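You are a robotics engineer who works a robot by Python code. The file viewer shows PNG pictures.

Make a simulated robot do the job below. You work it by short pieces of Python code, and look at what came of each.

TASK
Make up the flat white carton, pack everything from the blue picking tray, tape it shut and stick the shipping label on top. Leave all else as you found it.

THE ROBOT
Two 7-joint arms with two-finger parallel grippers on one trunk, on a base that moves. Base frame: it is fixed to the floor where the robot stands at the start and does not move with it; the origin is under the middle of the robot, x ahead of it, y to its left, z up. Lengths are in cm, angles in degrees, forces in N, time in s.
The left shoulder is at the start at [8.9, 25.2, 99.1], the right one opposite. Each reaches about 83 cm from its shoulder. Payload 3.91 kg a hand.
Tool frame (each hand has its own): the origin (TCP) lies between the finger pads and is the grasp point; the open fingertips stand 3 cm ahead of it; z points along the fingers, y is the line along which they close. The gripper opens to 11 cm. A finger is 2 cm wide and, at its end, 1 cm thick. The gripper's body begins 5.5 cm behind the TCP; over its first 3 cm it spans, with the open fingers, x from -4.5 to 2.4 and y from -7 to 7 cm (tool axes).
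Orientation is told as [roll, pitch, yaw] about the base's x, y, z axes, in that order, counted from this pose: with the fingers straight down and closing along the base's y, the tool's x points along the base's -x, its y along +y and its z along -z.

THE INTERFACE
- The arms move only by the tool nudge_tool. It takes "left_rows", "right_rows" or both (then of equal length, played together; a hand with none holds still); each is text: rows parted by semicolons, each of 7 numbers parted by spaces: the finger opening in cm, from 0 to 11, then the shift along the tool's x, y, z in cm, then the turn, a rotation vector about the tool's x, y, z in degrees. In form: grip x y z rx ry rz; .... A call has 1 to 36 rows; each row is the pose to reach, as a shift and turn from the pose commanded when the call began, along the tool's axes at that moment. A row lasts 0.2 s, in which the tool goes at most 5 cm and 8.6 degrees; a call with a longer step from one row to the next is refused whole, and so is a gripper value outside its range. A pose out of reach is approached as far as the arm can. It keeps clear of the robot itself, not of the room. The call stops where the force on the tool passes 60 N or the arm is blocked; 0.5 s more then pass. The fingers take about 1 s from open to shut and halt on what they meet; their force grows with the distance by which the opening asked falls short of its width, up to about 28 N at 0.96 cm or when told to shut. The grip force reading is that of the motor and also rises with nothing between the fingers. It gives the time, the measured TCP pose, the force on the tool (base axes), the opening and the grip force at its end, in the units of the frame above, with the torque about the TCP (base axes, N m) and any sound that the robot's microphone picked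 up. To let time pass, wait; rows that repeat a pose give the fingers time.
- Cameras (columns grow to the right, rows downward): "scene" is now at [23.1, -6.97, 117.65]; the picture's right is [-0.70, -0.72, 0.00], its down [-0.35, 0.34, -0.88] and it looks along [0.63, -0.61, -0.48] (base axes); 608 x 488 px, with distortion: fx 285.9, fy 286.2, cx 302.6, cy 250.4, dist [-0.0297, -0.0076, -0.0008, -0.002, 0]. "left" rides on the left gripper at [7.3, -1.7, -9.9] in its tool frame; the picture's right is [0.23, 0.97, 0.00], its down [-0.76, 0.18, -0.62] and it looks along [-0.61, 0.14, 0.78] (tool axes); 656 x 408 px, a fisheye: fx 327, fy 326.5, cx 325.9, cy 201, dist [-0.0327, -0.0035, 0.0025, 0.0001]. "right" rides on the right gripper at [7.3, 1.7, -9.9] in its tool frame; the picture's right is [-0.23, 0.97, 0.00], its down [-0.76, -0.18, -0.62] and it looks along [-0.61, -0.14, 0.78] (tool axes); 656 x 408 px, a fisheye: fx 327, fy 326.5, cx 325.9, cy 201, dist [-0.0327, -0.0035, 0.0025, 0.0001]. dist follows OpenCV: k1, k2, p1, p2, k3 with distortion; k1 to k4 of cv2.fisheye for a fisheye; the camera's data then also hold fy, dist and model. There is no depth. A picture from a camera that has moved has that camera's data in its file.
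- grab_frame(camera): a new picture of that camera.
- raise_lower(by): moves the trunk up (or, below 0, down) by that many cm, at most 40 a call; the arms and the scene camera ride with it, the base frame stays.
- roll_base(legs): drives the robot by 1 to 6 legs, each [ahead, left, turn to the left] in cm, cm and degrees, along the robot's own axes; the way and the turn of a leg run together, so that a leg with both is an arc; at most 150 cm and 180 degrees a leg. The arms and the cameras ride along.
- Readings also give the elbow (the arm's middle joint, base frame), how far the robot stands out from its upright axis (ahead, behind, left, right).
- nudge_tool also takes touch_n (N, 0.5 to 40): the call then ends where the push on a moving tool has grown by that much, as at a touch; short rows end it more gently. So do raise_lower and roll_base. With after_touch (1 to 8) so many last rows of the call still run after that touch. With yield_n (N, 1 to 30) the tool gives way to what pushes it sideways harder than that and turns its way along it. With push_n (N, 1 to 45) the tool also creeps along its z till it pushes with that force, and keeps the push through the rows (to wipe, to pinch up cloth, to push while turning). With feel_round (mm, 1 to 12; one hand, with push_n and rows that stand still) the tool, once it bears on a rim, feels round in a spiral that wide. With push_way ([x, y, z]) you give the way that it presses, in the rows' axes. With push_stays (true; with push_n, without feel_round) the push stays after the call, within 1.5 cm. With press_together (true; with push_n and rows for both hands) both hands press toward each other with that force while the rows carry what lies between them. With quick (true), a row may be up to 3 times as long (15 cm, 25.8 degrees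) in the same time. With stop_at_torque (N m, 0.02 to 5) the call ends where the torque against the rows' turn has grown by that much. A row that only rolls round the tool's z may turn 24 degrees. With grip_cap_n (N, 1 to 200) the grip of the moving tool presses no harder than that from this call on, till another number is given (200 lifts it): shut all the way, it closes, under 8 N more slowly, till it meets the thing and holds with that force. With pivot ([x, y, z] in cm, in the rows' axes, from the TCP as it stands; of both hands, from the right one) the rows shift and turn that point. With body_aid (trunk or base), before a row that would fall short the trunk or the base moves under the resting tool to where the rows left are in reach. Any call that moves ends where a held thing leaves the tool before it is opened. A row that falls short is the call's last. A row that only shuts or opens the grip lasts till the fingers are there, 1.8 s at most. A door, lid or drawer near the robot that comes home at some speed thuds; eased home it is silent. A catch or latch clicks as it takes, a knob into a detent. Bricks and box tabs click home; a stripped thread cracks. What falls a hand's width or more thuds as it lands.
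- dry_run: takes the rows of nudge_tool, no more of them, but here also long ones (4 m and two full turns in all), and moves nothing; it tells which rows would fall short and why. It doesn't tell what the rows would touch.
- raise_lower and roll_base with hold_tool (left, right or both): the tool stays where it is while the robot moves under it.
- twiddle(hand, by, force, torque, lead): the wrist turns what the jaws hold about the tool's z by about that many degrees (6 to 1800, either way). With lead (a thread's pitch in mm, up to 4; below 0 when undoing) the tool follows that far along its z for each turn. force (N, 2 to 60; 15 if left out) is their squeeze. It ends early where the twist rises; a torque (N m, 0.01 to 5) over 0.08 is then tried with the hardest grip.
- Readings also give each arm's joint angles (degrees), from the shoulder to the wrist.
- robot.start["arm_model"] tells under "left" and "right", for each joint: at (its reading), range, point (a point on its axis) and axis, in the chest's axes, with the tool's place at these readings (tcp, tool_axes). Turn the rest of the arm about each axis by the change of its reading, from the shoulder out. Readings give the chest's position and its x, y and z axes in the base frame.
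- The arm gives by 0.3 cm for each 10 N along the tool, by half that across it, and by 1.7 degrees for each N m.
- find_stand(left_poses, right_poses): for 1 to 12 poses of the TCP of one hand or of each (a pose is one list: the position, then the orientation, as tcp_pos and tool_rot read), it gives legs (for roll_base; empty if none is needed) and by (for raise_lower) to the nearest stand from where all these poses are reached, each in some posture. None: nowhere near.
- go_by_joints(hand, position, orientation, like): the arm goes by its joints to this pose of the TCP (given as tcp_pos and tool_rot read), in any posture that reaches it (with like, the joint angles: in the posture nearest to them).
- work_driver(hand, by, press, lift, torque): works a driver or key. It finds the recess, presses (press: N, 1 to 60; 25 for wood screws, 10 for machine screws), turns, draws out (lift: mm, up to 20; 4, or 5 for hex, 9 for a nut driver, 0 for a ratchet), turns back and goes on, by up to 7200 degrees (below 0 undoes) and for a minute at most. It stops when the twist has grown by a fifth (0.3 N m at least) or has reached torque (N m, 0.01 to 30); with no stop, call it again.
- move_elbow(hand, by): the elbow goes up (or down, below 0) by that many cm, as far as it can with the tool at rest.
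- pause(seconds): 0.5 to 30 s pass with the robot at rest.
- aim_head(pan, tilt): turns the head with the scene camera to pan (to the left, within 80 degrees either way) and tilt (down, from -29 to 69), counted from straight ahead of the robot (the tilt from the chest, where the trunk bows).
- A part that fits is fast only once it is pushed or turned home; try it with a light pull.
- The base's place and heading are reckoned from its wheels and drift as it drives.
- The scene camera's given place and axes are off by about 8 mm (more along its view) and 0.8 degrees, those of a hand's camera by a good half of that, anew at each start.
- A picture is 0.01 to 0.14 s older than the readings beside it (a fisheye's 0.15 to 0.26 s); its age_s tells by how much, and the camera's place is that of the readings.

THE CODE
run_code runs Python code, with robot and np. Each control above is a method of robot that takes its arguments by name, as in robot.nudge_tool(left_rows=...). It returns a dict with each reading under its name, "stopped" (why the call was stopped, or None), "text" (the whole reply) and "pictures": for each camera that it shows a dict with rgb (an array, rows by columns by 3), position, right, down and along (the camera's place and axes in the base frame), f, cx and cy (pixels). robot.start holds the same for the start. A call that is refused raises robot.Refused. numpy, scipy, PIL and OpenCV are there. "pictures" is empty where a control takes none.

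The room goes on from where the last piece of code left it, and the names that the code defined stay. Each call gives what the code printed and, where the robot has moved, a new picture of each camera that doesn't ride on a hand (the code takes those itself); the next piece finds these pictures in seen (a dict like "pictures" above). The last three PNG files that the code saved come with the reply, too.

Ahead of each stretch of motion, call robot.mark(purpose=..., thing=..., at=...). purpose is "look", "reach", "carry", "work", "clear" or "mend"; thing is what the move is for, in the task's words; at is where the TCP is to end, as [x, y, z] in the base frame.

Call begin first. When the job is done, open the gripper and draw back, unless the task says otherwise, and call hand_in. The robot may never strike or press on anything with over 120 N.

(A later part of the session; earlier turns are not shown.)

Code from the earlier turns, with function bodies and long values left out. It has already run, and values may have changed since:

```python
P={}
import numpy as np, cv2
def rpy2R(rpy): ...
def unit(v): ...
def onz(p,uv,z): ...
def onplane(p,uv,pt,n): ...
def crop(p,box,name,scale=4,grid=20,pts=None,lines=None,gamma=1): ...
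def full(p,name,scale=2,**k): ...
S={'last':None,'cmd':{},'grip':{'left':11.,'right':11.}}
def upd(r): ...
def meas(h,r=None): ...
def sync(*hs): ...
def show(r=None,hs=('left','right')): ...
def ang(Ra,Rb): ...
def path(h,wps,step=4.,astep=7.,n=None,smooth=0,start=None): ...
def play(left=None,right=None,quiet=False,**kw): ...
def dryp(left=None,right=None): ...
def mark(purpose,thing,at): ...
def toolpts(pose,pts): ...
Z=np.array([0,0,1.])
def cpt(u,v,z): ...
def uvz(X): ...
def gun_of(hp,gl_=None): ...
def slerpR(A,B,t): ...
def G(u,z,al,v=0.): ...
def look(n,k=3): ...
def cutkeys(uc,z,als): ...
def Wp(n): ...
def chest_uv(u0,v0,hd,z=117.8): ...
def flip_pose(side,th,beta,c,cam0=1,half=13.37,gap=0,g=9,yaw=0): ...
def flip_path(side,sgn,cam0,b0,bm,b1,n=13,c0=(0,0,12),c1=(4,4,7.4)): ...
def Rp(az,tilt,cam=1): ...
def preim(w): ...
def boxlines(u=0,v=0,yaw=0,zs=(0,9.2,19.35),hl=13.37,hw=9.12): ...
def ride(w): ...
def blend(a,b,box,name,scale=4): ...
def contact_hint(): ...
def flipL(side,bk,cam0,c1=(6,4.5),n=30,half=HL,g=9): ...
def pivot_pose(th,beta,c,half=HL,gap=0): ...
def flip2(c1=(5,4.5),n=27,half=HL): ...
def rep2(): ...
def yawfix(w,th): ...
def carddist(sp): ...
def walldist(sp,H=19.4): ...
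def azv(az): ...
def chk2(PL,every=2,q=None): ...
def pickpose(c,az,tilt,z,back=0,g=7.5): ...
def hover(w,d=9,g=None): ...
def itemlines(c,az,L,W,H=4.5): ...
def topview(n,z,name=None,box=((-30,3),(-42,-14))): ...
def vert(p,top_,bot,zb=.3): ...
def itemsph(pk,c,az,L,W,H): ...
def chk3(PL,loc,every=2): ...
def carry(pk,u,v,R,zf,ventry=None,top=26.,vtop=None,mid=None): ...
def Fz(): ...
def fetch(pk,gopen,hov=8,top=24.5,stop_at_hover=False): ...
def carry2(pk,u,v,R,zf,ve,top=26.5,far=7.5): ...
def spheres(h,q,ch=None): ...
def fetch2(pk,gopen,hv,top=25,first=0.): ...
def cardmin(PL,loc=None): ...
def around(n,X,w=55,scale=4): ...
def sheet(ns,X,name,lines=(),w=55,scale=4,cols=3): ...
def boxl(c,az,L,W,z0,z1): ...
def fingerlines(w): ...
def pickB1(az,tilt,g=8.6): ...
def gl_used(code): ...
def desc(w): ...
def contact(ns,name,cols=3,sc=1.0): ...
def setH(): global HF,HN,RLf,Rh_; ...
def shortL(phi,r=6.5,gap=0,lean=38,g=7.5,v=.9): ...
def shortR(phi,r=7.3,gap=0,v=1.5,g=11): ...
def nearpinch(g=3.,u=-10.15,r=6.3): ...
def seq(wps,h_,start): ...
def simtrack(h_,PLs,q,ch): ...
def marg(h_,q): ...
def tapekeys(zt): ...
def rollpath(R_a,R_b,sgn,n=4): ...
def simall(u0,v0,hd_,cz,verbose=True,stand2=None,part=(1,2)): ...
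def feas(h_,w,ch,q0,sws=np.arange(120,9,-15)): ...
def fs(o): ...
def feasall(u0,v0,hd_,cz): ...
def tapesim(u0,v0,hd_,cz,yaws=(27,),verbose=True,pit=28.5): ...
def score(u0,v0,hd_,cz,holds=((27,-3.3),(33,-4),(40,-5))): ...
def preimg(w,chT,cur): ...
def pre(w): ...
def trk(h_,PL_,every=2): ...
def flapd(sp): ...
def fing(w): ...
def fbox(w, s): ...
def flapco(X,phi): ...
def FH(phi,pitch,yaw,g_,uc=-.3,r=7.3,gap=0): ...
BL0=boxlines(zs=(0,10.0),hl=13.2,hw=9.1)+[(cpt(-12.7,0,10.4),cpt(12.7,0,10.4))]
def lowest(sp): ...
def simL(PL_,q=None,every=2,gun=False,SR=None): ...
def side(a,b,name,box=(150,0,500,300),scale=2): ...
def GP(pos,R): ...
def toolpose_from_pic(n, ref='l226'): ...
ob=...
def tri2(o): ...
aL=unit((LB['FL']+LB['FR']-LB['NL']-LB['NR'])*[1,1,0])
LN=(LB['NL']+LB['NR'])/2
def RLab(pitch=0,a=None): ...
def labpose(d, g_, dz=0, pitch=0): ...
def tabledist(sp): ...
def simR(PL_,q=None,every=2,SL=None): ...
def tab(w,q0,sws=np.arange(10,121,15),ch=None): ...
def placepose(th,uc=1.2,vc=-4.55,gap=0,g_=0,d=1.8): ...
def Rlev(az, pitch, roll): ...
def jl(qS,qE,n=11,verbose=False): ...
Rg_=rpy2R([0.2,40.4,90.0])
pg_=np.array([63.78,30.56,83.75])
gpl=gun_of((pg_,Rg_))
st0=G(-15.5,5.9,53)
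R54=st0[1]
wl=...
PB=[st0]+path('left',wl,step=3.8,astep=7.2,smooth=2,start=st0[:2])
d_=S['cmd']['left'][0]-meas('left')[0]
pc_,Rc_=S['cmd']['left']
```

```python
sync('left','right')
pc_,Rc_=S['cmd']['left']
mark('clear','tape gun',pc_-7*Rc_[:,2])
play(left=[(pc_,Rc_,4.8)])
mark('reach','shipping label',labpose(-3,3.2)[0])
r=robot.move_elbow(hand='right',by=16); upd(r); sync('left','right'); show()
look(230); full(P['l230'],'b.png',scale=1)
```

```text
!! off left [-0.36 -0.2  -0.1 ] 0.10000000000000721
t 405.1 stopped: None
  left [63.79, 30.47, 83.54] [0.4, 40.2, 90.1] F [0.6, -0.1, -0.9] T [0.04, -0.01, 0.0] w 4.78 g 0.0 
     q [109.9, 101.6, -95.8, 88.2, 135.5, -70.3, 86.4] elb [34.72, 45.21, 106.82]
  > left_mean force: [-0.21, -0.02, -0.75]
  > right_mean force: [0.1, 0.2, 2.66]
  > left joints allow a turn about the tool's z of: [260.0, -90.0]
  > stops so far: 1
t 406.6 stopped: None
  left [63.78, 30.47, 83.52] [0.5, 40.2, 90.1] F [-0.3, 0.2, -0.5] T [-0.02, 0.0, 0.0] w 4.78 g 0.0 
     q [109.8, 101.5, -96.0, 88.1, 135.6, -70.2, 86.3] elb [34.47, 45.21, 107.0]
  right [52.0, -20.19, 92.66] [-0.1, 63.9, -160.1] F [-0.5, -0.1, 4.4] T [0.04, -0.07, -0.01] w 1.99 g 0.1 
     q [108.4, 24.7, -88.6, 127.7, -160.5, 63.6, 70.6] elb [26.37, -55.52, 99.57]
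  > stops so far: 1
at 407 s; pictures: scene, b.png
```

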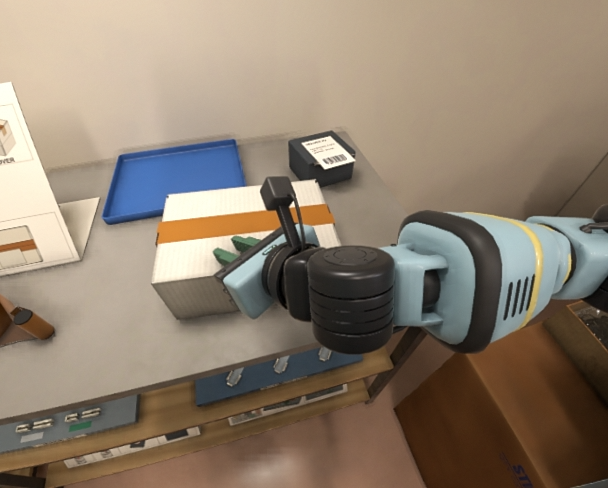

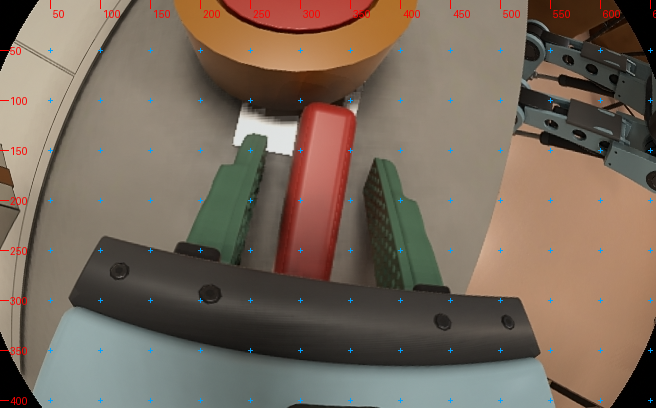

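```python
pR,RR_=S['cmd']['right']; p1=pR+[0,0,2.2]
wE=labpose(-4.5,3.2,dz=3)
for az1,az2 in ((155,148),):
    wl=[(cpt(6,-6.5,17.5),Rlev(az1-8,24,20),2.5),(cpt(15,-2.5,17.5),Rlev(az1,12,55),3),(cpt(20,4,14.5),Rlev(az2-8,0,85),3.2),wE]
    PRl=[(p1,RR_,2)]+path('right',wl,step=3.6,astep=7.5,smooth=1,start=(p1,RR_))
    simR(PRl+[labpose(-2,3,dz=.5),labpose(1.8,3)],every=1)
pL,RL_=S['cmd']['left']; RW=Rp(0,42); wW=(cpt(-22,-4.5,15.5),RW,0.3)
st0=(pL-2.5*RL_[:,2]+[0,0,.8],RL_,4.8)
PLl=[st0]+path('left',[(pL-4*RL_[:,2]+[0,0,6],RL_,4.8),(cpt(-42,-8.5,17),slerpR(RL_,RW,.5),2.5),wW],n=len(PRl)-1,smooth=1,start=st0[:2])
simL(PLl,every=2); dryp(left=PLl,right=PRl)
```

```text
0 [-1.  -7.8 14.9] [111, 25, -87, 128, -157, 64, 70] 0.0 elb [ 40. -21.  21.] table 12.9 fing box 2.4 fing 
1 [ 1.5 -7.3 15.8] [111, 32, -85, 128, -148, 53, 67] 0.0 elb [ 44. -23.  22.] table 13.6 fing box 3.1 fing 
2 [ 3.9 -6.9 16.7] [113, 39, -84, 127, -138, 41, 62] 0.0 elb [ 47. -26.  23.] table 14.3 fing box 3.8 fing 
3 [ 6.2 -6.3 17.3] [116, 44, -87, 124, -124, 29, 54] 0.0 elb [ 49. -28.  24.] table 14.6 body box 4.3 fing 
4 [ 8.2 -5.5 17.5] [117, 48, -89, 122, -113, 22, 50] 0.0 elb [ 51. -29.  25.] table 14.0 body box 4.4 fing 
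5 [10.1 -4.7 17.5] [120, 50, -93, 119, -95, 15, 38] 0.0 elb [ 52. -30.  26.] table 13.3 body box 4.3 fing 
6 [12.  -3.8 17.5] [116, 52, -90, 116, -72, 15, 19] 0.0 elb [ 52. -31.  24.] table 12.7 body box 4.2 fing 
7 [13.9 -2.9 17.4] [107, 54, -81, 113, -58, 19, 9] 0.0 elb [ 53. -32.  22.] table 12.0 body box 4.0 fing 
8 [15.3 -1.8 17.1] [101, 54, -75, 110, -51, 21, 5] 0.0 elb [ 53. -33.  20.] table 11.1 body box 3.8 fing 
9 [16.5 -0.6 16.6] [97, 54, -72, 108, -46, 19, 5] 0.0 elb [ 53. -33.  19.] table 10.1 body box 3.5 fing 
10 [17.5  0.7 16. ] [94, 53, -69, 106, -42, 17, 5] 0.0 elb [ 52. -34.  17.] table 9.2 body box 3.4 fing 
11 [18.5  2.1 15.4] [90, 52, -66, 104, -39, 15, 6] 0.0 elb [ 52. -34.  16.] table 8.3 body box 3.6 fing 
12 [19.5  3.4 14.8] [87, 51, -64, 103, -36, 13, 7] 0.0 elb [ 52. -34.  15.] table 7.5 body box 4.0 fing 
13 [20.2  4.7 14.1] [86, 50, -64, 102, -35, 7, 8] 0.0 elb [ 51. -34.  14.] table 6.8 body box 4.5 fing 
14 [20.7  6.  13.3] [88, 50, -68, 103, -35, -4, 10] 0.0 elb [ 51. -33.  15.] table 6.0 body box 5.0 fing 
15 [21.2  7.4 12.5] [90, 49, -73, 103, -34, -14, 10] 0.0 elb [ 51. -33.  15.] table 5.3 body box 5.6 fing 
16 [21.7  8.7 11.7] [91, 46, -76, 102, -31, -24, 9] 0.0 elb [ 50. -32.  15.] table 4.5 body box 6.6 fing 
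17 [22.2 10.  11. ] [91, 43, -77, 101, -29, -33, 7] 0.0 elb [ 49. -30.  14.] table 3.9 body box 6.4 body 
18 [21.5 12.4  8.5] [89, 39, -75, 93, -35, -29, 10] 0.0 elb [ 47. -29.  12.] table 1.4 body box 5.7 body 
19 [20.4 16.1  8. ] [90, 32, -74, 83, -37, -25, 12] 0.0 elb [ 44. -27.  12.] table 0.9 body box 4.6 body 
0 [-54.4 -12.4   6.3] [111, 103, -93, 87, 135, -75, 87] 0.0 elb [-58. -45.  28.] low 3.5 fing box 37.9 upper card 13 R 35.6 upper/body gun 0.4 fing/handle
2 [-54.8 -12.5  10.9] [113, 104, -86, 87, 133, -82, 92] 0.0 elb [-58. -46.  28.] low 8.2 fing box 38.0 upper card 15 R 35.7 upper/body gun 3.8 fing/handle
4 [-52.3 -11.7  13.6] [114, 103, -82, 91, 132, -84, 98] 0.0 elb [-58. -45.  28.] low 10.9 fing box 36.1 fing card 16 R 35.7 upper/body gun 5.8 fing/roll
6 [-47.8 -10.3  15.1] [115, 101, -80, 96, 131, -83, 103] 0.0 elb [-58. -44.  28.] low 12.4 fing box 31.8 fing card 16 R 35.4 upper/body gun 6.2 fing/roll
8 [-43.4  -8.9  16.5] [116, 97, -78, 100, 131, -82, 109] 0.0 elb [-58. -42.  28.] low 13.7 fing box 27.6 fing card 16 R 35.1 upper/body gun 7.6 fing/roll
10 [-38.7  -7.8  16.8] [116, 93, -77, 104, 130, -79, 114] 0.0 elb [-58. -39.  27.] low 14.0 fing box 23.1 fing card 15 R 33.6 fing/body gun 8.1 fing/roll
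12 [-33.9  -6.9  16.4] [116, 89, -77, 108, 128, -75, 119] 0.0 elb [-57. -37.  27.] low 13.7 fing box 18.4 fing card 14 R 29.3 fing/body gun 7.7 fing/roller
14 [-29.2  -5.9  16. ] [116, 83, -78, 110, 126, -72, 123] 0.0 elb [-56. -34.  27.] low 13.3 fing box 13.8 fing card 14 R 25.1 fing/body gun 8.7 fing/roller
16 [-24.4  -5.   15.7] [116, 77, -78, 111, 123, -69, 128] 0.0 elb [-55. -30.  26.] low 13.0 fing box 9.2 fing card 13 R 21.2 fing/body gun 11.5 fing/roller
17 [-22.   -4.5  15.5] [116, 73, -78, 111, 122, -67, 130] 0.0 elb [-54. -28.  26.] low 12.8 fing box 7.0 fing card 12 R 19.4 fing/body gun 11.7 body/roller
18 of 18 rows: every row is in reach
at 407 s; pictures: scene
```

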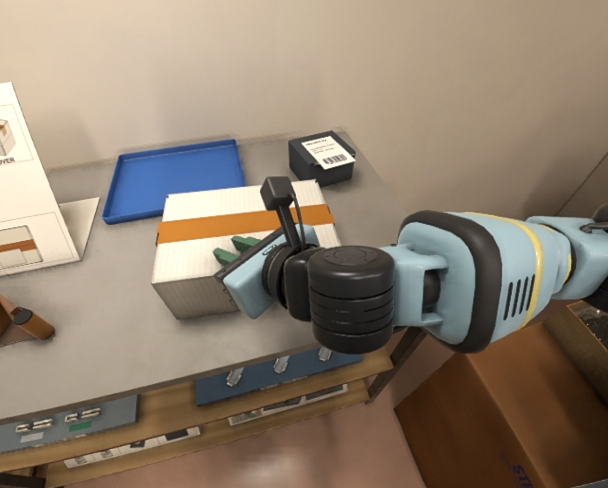

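```python
for z_ in (70,80,90): print(z_,onz(P['s200'],(565,217),z_).round(0))
print(cpt(53,-33,20).round(0)); 
full(P['s0'],'a.png',scale=1)
```

```text
70 [  26. -136.   70.]
80 [  26. -118.   80.]
90 [  27. -100.   90.]
[ 12. -64. 100.]
at 407 s; pictures: a.png
```

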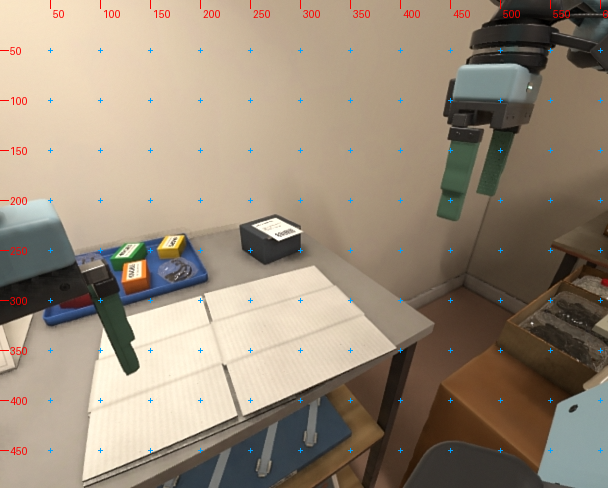

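```python
mark('reach','shipping label',labpose(1.8,3)[0])
play(left=PLl,right=PRl)
look(231,6)
def lablines(N=None,a=None,z=None):
    N=LN if N is None else N; a=aL if a is None else a; s=np.cross(a,Z); c=[N-3.8*s,N+3.8*s,N+3.8*s+11.4*a,N-3.8*s+11.4*a]
    return [(c[i],c[(i+1)%4]) for i in range(4)]
full(P['r231'],'c.png',scale=2,lines=lablines()); full(P['l231'],'b.png',scale=2,lines=BL0); full(P['s231'],'a.png',scale=2)
print(desc(meas('right')),desc(wE))
```

```text
!! off left [ 0.36  0.21 -0.09] 0.31553775285030844
t 411.1 stopped: None
  left [61.86, -0.95, 95.36] [0.3, 41.9, 72.8] F [0.1, 0.1, 0.7] T [0.0, 0.0, -0.01] w 0.21 g 0.1 
     q [116.4, 73.4, -78.1, 110.5, 122.0, -67.8, 129.8] elb [48.31, 36.81, 105.96]
  right [61.86, -47.5, 90.86] [-89.8, 0.1, 89.0] F [-0.2, 0.4, 0.0] T [-0.01, -0.02, 0.0] w 3.18 g 0.0 
     q [95.1, 44.2, -81.0, 101.9, -29.3, -34.2, 10.2] elb [15.64, -61.26, 95.03]
  > left joints allow a turn about the tool's z of: [300.0, -40.0]
  > right joints allow a turn about the tool's z of: [290.0, -230.0]
  > stops so far: 1
tcp [22.1  9.9 10.9]  x [0.96 0.29 0.  ] y [ 0. -0. -1.] z [-0.29  0.96 -0.  ] g  tcp [22.2 10.  11. ]  x [0.96 0.28 0.  ] y [ 0.  0. -1.] z [-0.28  0.96  0.  ] g 3.2
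at 411 s; pictures: scene, c.png, b.png, a.png
```

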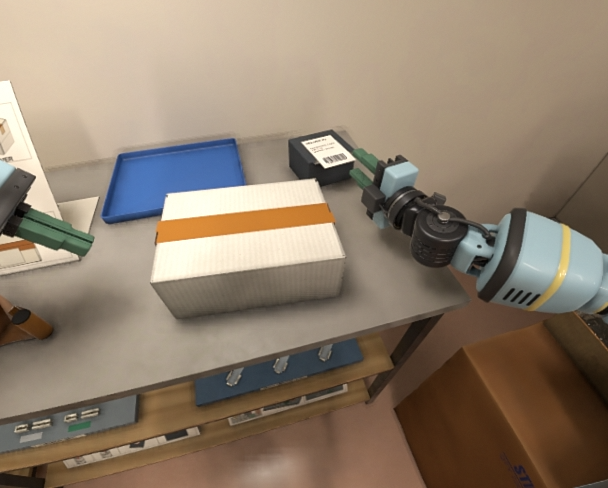

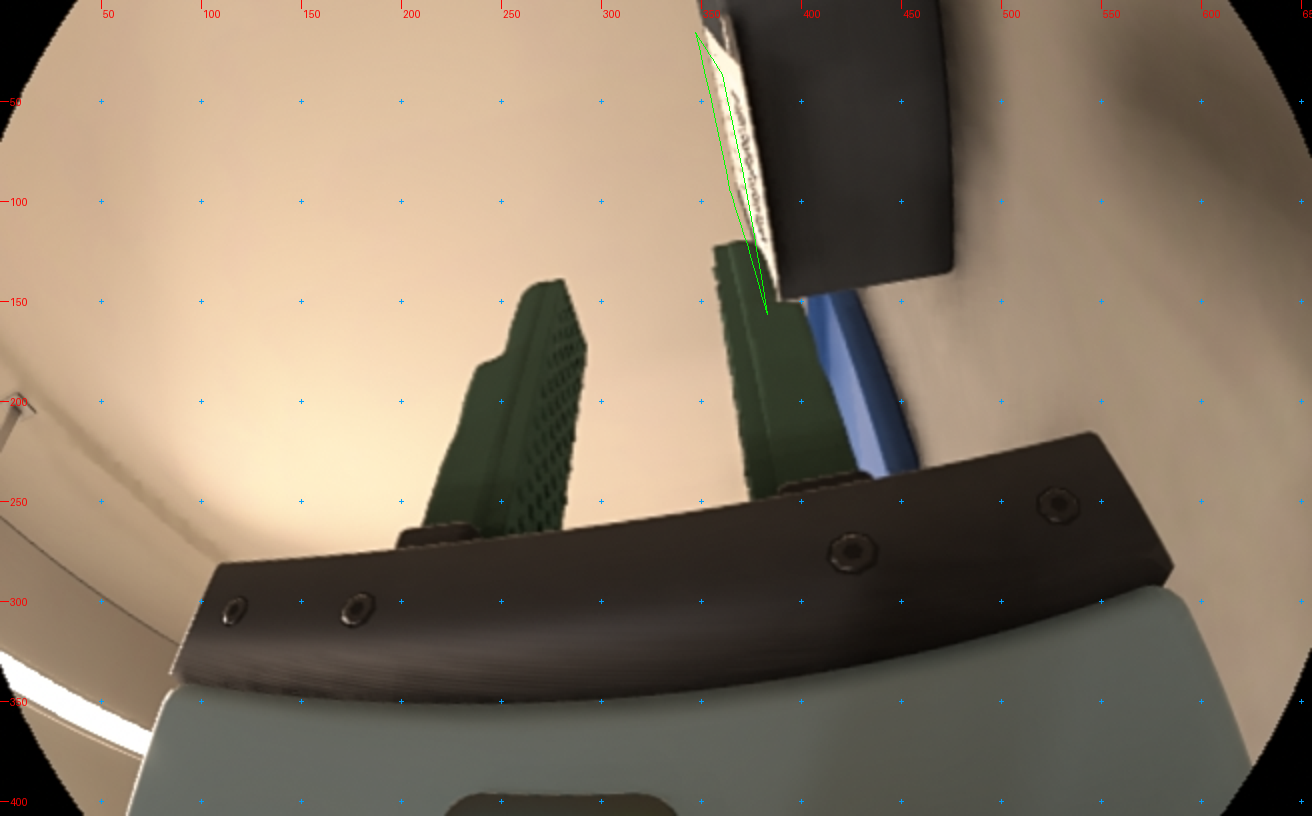

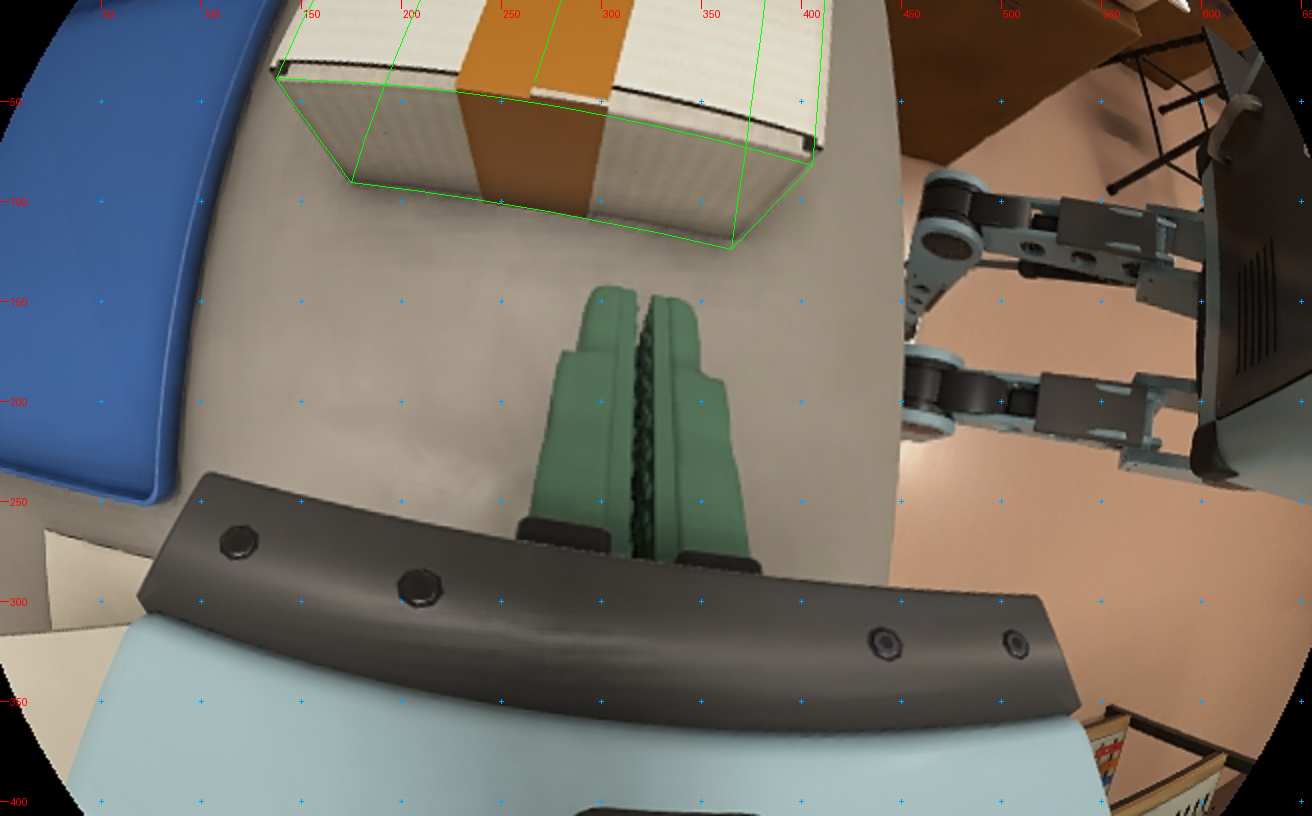

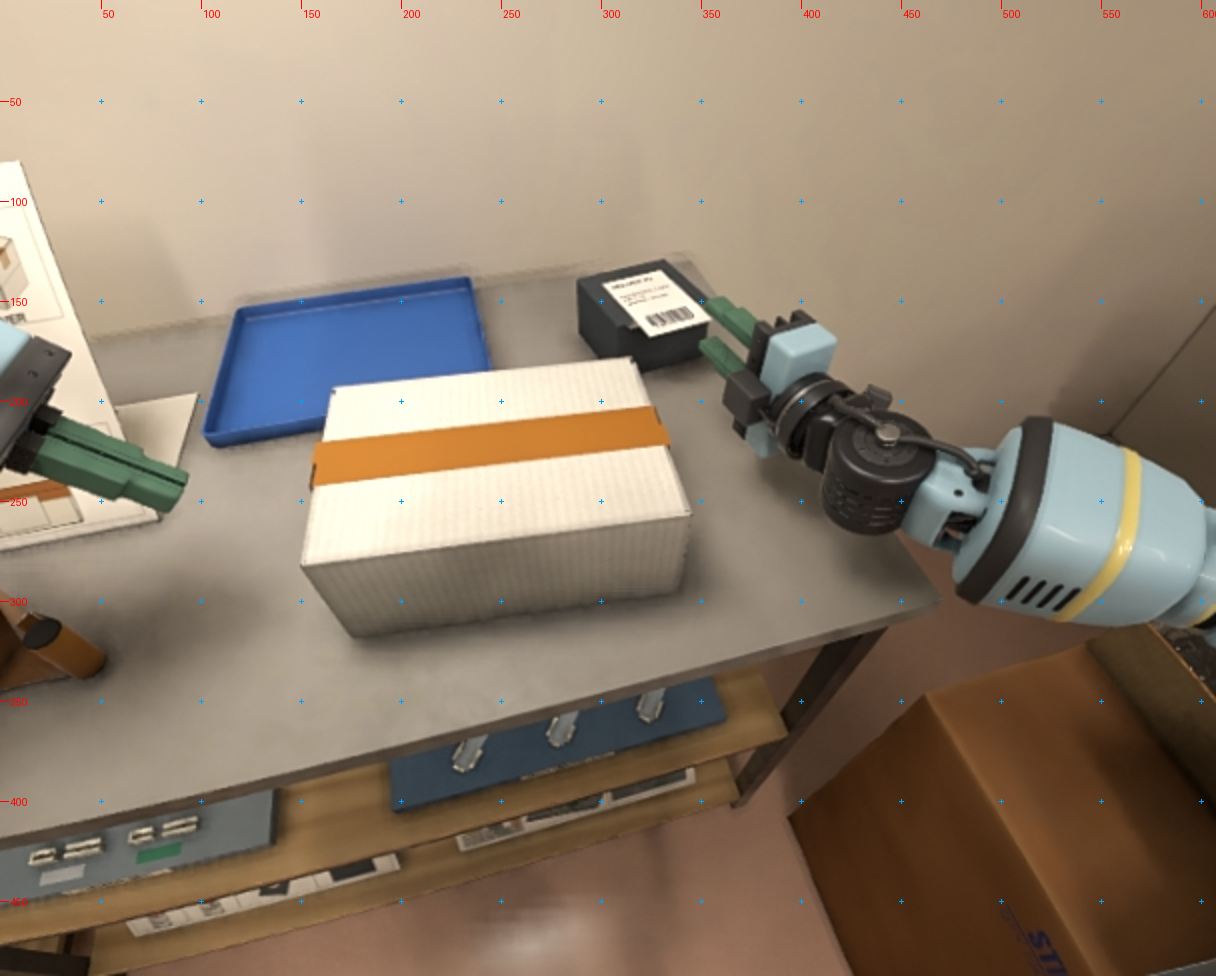

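```python
crop(P['r231'],(330,0,430,170),'c.png',scale=7,grid=10,gamma=.7)
```

```text
at 411 s; pictures: c.png
```

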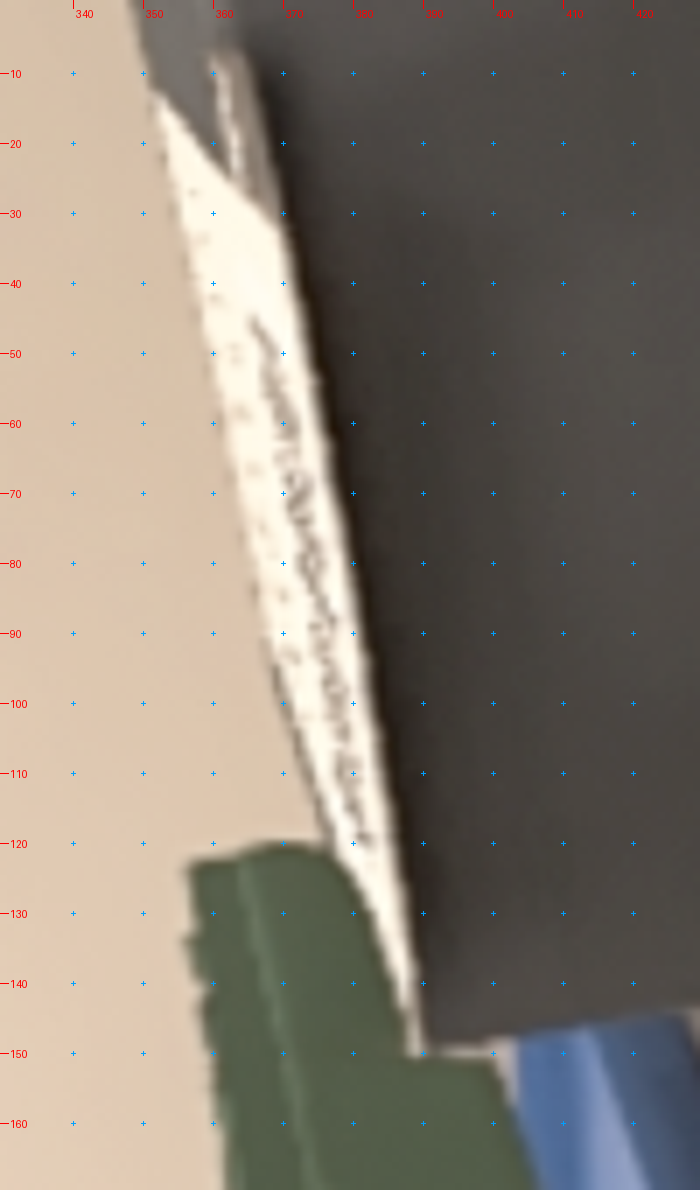

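```python
for k,uv in (('NR',(369.7,32.6)),('FR',(351.3,12.0)),('FL',(368.3,93)),('NL',(389.5,151))):
    o={n:v for n,v in ob[k].items() if n!='l210'}; o['r231']=uv; X,e=tri2(o); print(k,X.round(2),e)
    o={'r217':ob[k]['r217'],'r231':uv}; X,e=tri2(o); print('   r only',X.round(2),e)
# finger check
w=meas('right'); g_=S['last']['right_width']
FLn=[]
for s in (-1,1):
    c=toolpts(w,[[1,s*g_/2,3],[-1,s*g_/2,3],[-1,s*g_/2,-2],[1,s*g_/2,-2],[1,s*(g_/2+1),3]]); FLn+=[(c[0],c[1]),(c[1],c[2]),(c[0],c[3]),(c[0],c[4])]
crop(P['r231'],(220,90,420,270),'c.png',scale=5,grid=10,gamma=.6,lines=FLn)
print(P['r231']['position'],meas('right')[0])
```

```text
NR [ 69.41 -51.73  87.48] [0.28, 0.23, 0.09]
   r only [ 69.34 -51.7   87.33] [0.09, 0.09]
FR [ 80.79 -52.06  87.62] [0.33, 0.25, 0.15]
   r only [ 80.67 -52.1   87.44] [0.08, 0.08]
FL [ 80.99 -44.3   87.65] [0.27, 0.18, 0.12]
   r only [ 80.94 -44.29  87.5 ] [0.05, 0.05]
NL [ 69.69 -44.09  87.39] [0.07, 0.22, 0.17]
   r only [ 69.66 -44.1   87.35] [0.19, 0.19]
[ 52.1  -54.44  89.01] [ 61.86 -47.5   90.86]
at 411 s; pictures: c.png
```

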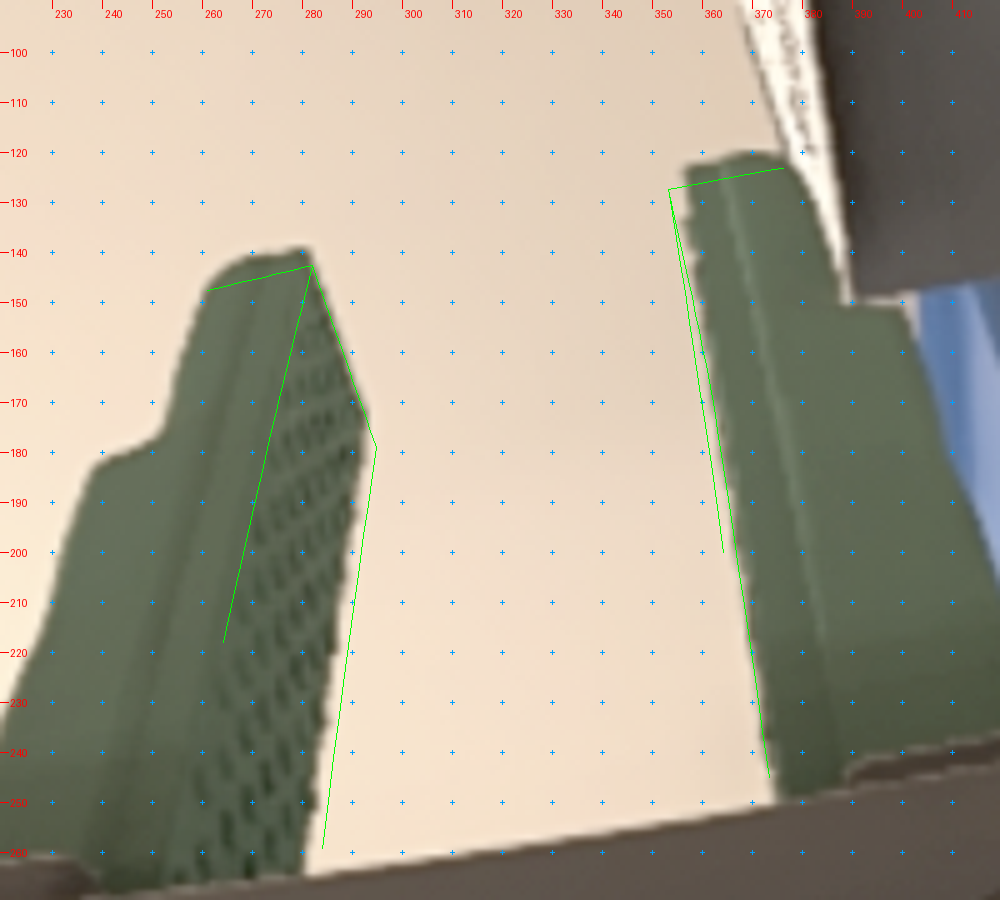

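```python
w=meas('right')
for uv in ((108,283),(86,340),(548,217),(586,283)):
    print(uv,(w[1].T@(onplane(P['r231'],uv,w[0]+2.4*w[1][:,0],w[1][:,0])-w[0])).round(2),(w[1].T@(onplane(P['r231'],uv,w[0]-5.5*w[1][:,2],w[1][:,2])-w[0])).round(2))
LN=np.array([69.52,-47.9,87.38]); aL=unit(np.array([11.3,-.28,0]))
PP=[labpose(-2.8,3,dz=1.4,pitch=1.5),labpose(-1.5,2.8,dz=.3,pitch=1.5),labpose(-.5,2.6,dz=0,pitch=1.5)]
simR(PP+[labpose(1.8,2.4,pitch=1.5)],every=1)
```

```text
(108, 283) [ 2.4  -5.41 -5.39] [ 2.52 -5.22 -5.5 ]
(86, 340) [ 2.4  -5.28 -7.29] [ -1.18 -10.74  -5.5 ]
(548, 217) [ 2.4   5.52 -5.44] [ 2.47  5.46 -5.5 ]
(586, 283) [ 2.4   5.5  -7.23] [-0.99  8.09 -5.5 ]
0 [21.7 11.7  8.9] [94, 41, -81, 96, -31, -32, 11] 0.0 elb [ 48. -29.  14.] table 2.0 body box 6.0 body 
1 [21.4 13.   7.8] [93, 39, -80, 92, -33, -30, 13] 0.0 elb [ 47. -28.  14.] table 0.9 body box 5.6 body 
2 [21.1 13.9  7.5] [93, 37, -80, 89, -34, -29, 13] 0.0 elb [ 46. -28.  13.] table 0.6 body box 5.3 body 
3 [20.5 16.1  7.5] [94, 33, -79, 83, -35, -27, 14] 0.0 elb [ 44. -26.  13.] table 0.6 body box 4.7 body
at 411 s; pictures: none, as the robot has not moved
```

```python
mark('reach','shipping label',labpose(1.8,2.4)[0])
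play(right=PP,touch_n=6)
look(232,6); crop(P['r232'],(240,0,420,230),'c.png',scale=5,grid=10,gamma=.7,lines=lablines()); crop(P['s232'],(280,120,400,220),'a.png',scale=9,grid=10)
print(meas('right')[0],PP[-1][0])
```

```text
t 413.8 stopped: None
  right [65.85, -47.66, 87.44] [-88.5, 0.0, 88.5] F [-0.4, -0.6, -0.7] T [-0.02, 0.0, -0.03] w 2.62 g 0.1 
     q [92.7, 36.9, -79.4, 89.9, -33.3, -29.6, 12.4] elb [18.75, -58.95, 93.22]
  > right joints allow a turn about the tool's z of: [290.0, -240.0]
  > stops so far: 1
[ 65.85 -47.66  87.44] [ 66.02 -47.81  87.46]
at 414 s; pictures: scene, c.png, a.png
```

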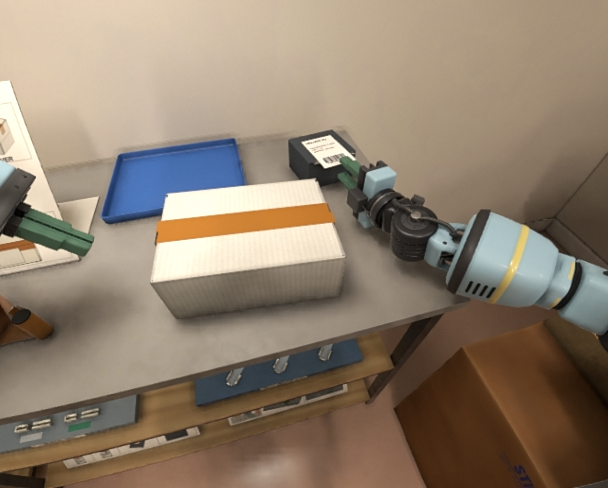

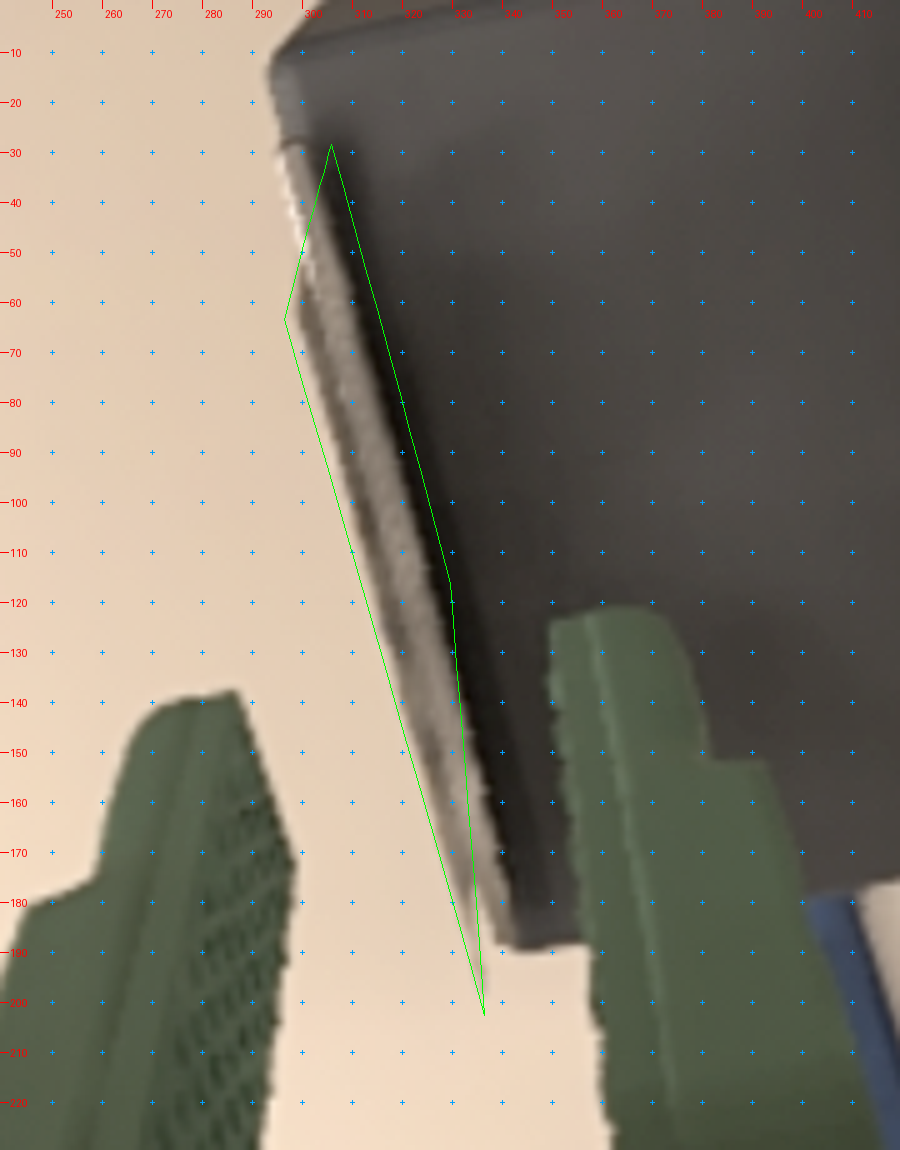

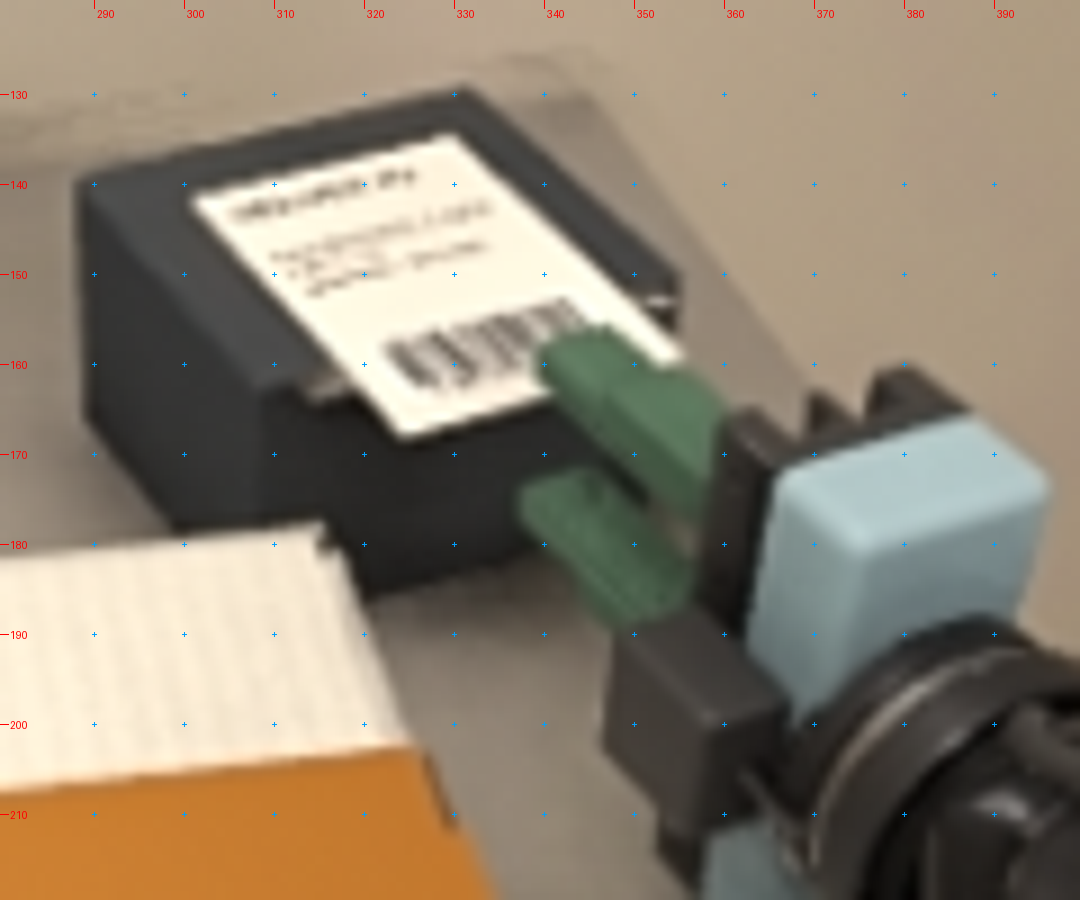

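```python
LN[2]=87.33
wK=labpose(1.95,1.4,pitch=.8)
mark('reach','shipping label',wK[0])
play(right=[labpose(.7,2.0,pitch=1.2),wK],touch_n=5)
if not S['last']['stopped']: play(right=[(wK[0],wK[1],0)],grip_cap_n=200)
look(233,4); crop(P['r233'],(240,0,420,230),'c.png',scale=4,grid=10,gamma=.7,lines=lablines()); crop(P['s233'],(280,120,400,220),'a.png',scale=9,grid=10)
print(meas('right')[0],wK[0])
```

```text
t 415.3 stopped: None
  right [68.24, -47.83, 87.18] [-89.0, 0.1, 88.6] F [0.2, 0.8, 0.4] T [-0.02, -0.04, -0.02] w 1.43 g 0.0 
     q [93.5, 32.9, -78.9, 83.0, -36.0, -26.9, 14.8] elb [20.79, -57.64, 92.6]
  > right joints allow a turn about the tool's z of: [290.0, -240.0]
  > stops so far: 1
t 415.9 stopped: None
  right [68.25, -47.81, 87.46] [-89.3, 0.2, 88.6] F [-1.1, 0.3, 3.5] T [0.07, -0.22, -0.21] w 0.0 g 26.6 
     q [93.5, 32.9, -78.5, 83.1, -36.4, -26.8, 15.0] elb [20.79, -57.64, 92.6]
  > left_mean force: [0.24, 0.2, -0.08]
  > right_mean force: [-0.23, 0.17, 1.41]
  > right joints allow a turn about the tool's z of: [290.0, -240.0]
  > stops so far: 1
[ 68.25 -47.81  87.46] [ 68.47 -47.87  87.37]
at 416 s; pictures: scene, c.png, a.png
```

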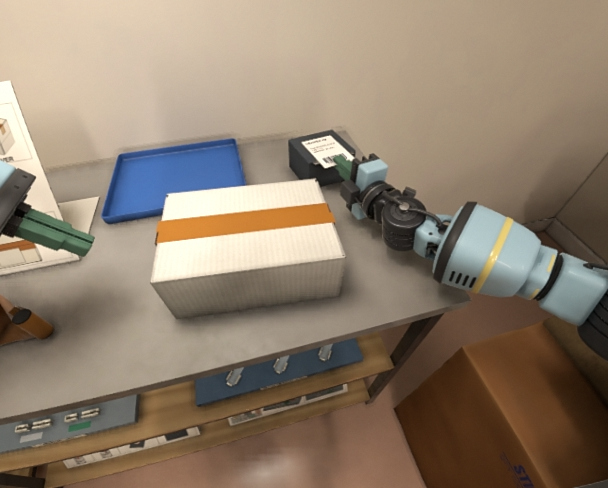

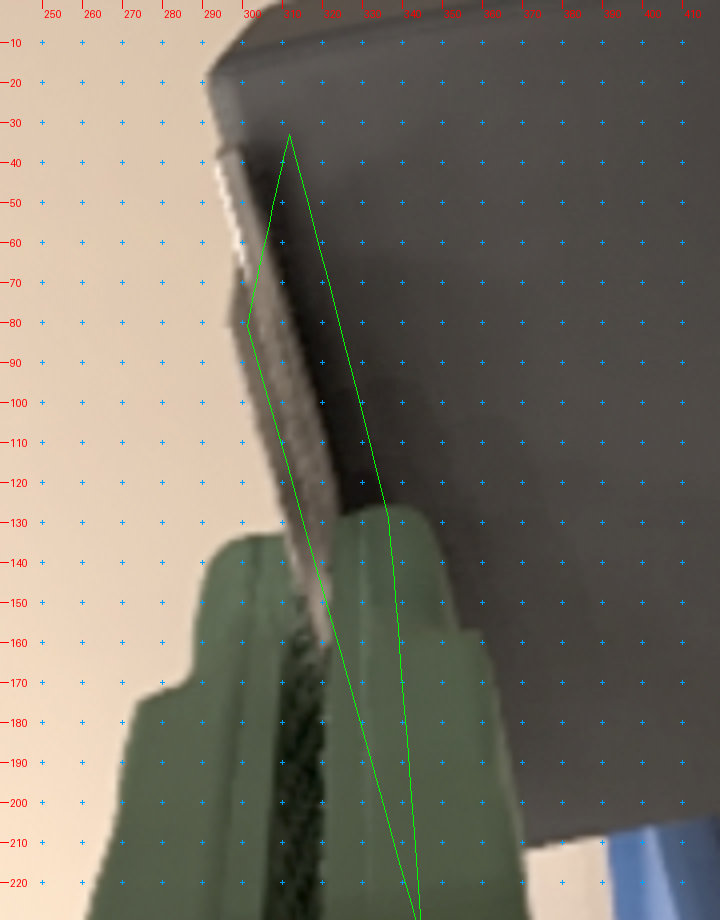

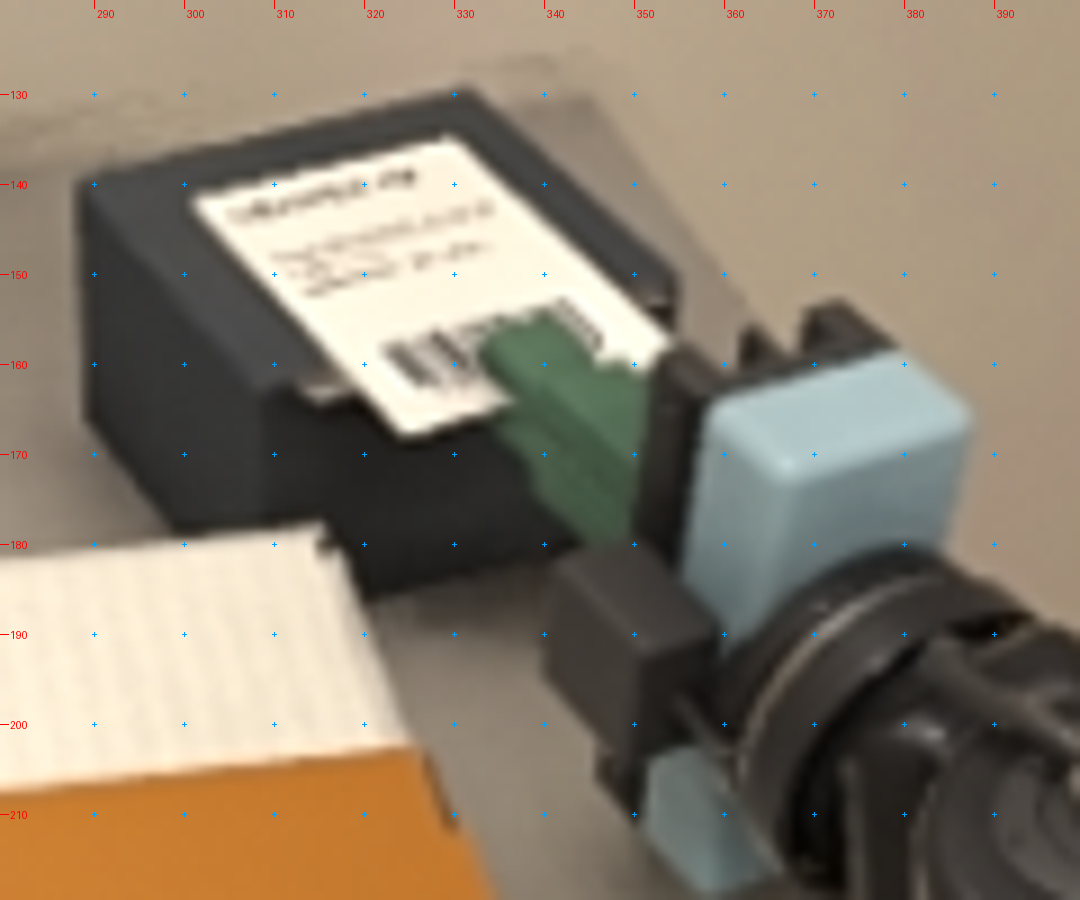

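```python
pK,RK=S['cmd']['right']; GRIPm=meas('right')
mark('work','shipping label (off the printer)',pK-3*aL+[0,0,2])
play(right=[(pK-d*aL+[0,0,z_],RK,0) for d,z_ in ((.3,.25),(.8,.5),(1.5,.9),(2.4,1.6))],touch_n=20)
look(234,4); full(P['r234'],'c.png',scale=2); crop(P['s234'],(280,110,410,220),'a.png',scale=9,grid=10)
```

```text
t 417.6 stopped: None
  right [65.97, -47.66, 88.96] [-88.9, 0.2, 88.6] F [0.0, 0.4, 0.6] T [0.06, 0.04, -0.02] w 0.0 g 25.9 
     q [94.7, 37.4, -80.2, 90.9, -31.3, -30.2, 11.5] elb [19.1, -59.04, 94.03]
  > right joints allow a turn about the tool's z of: [290.0, -240.0]
  > stops so far: 1
at 418 s; pictures: scene, c.png, a.png
```

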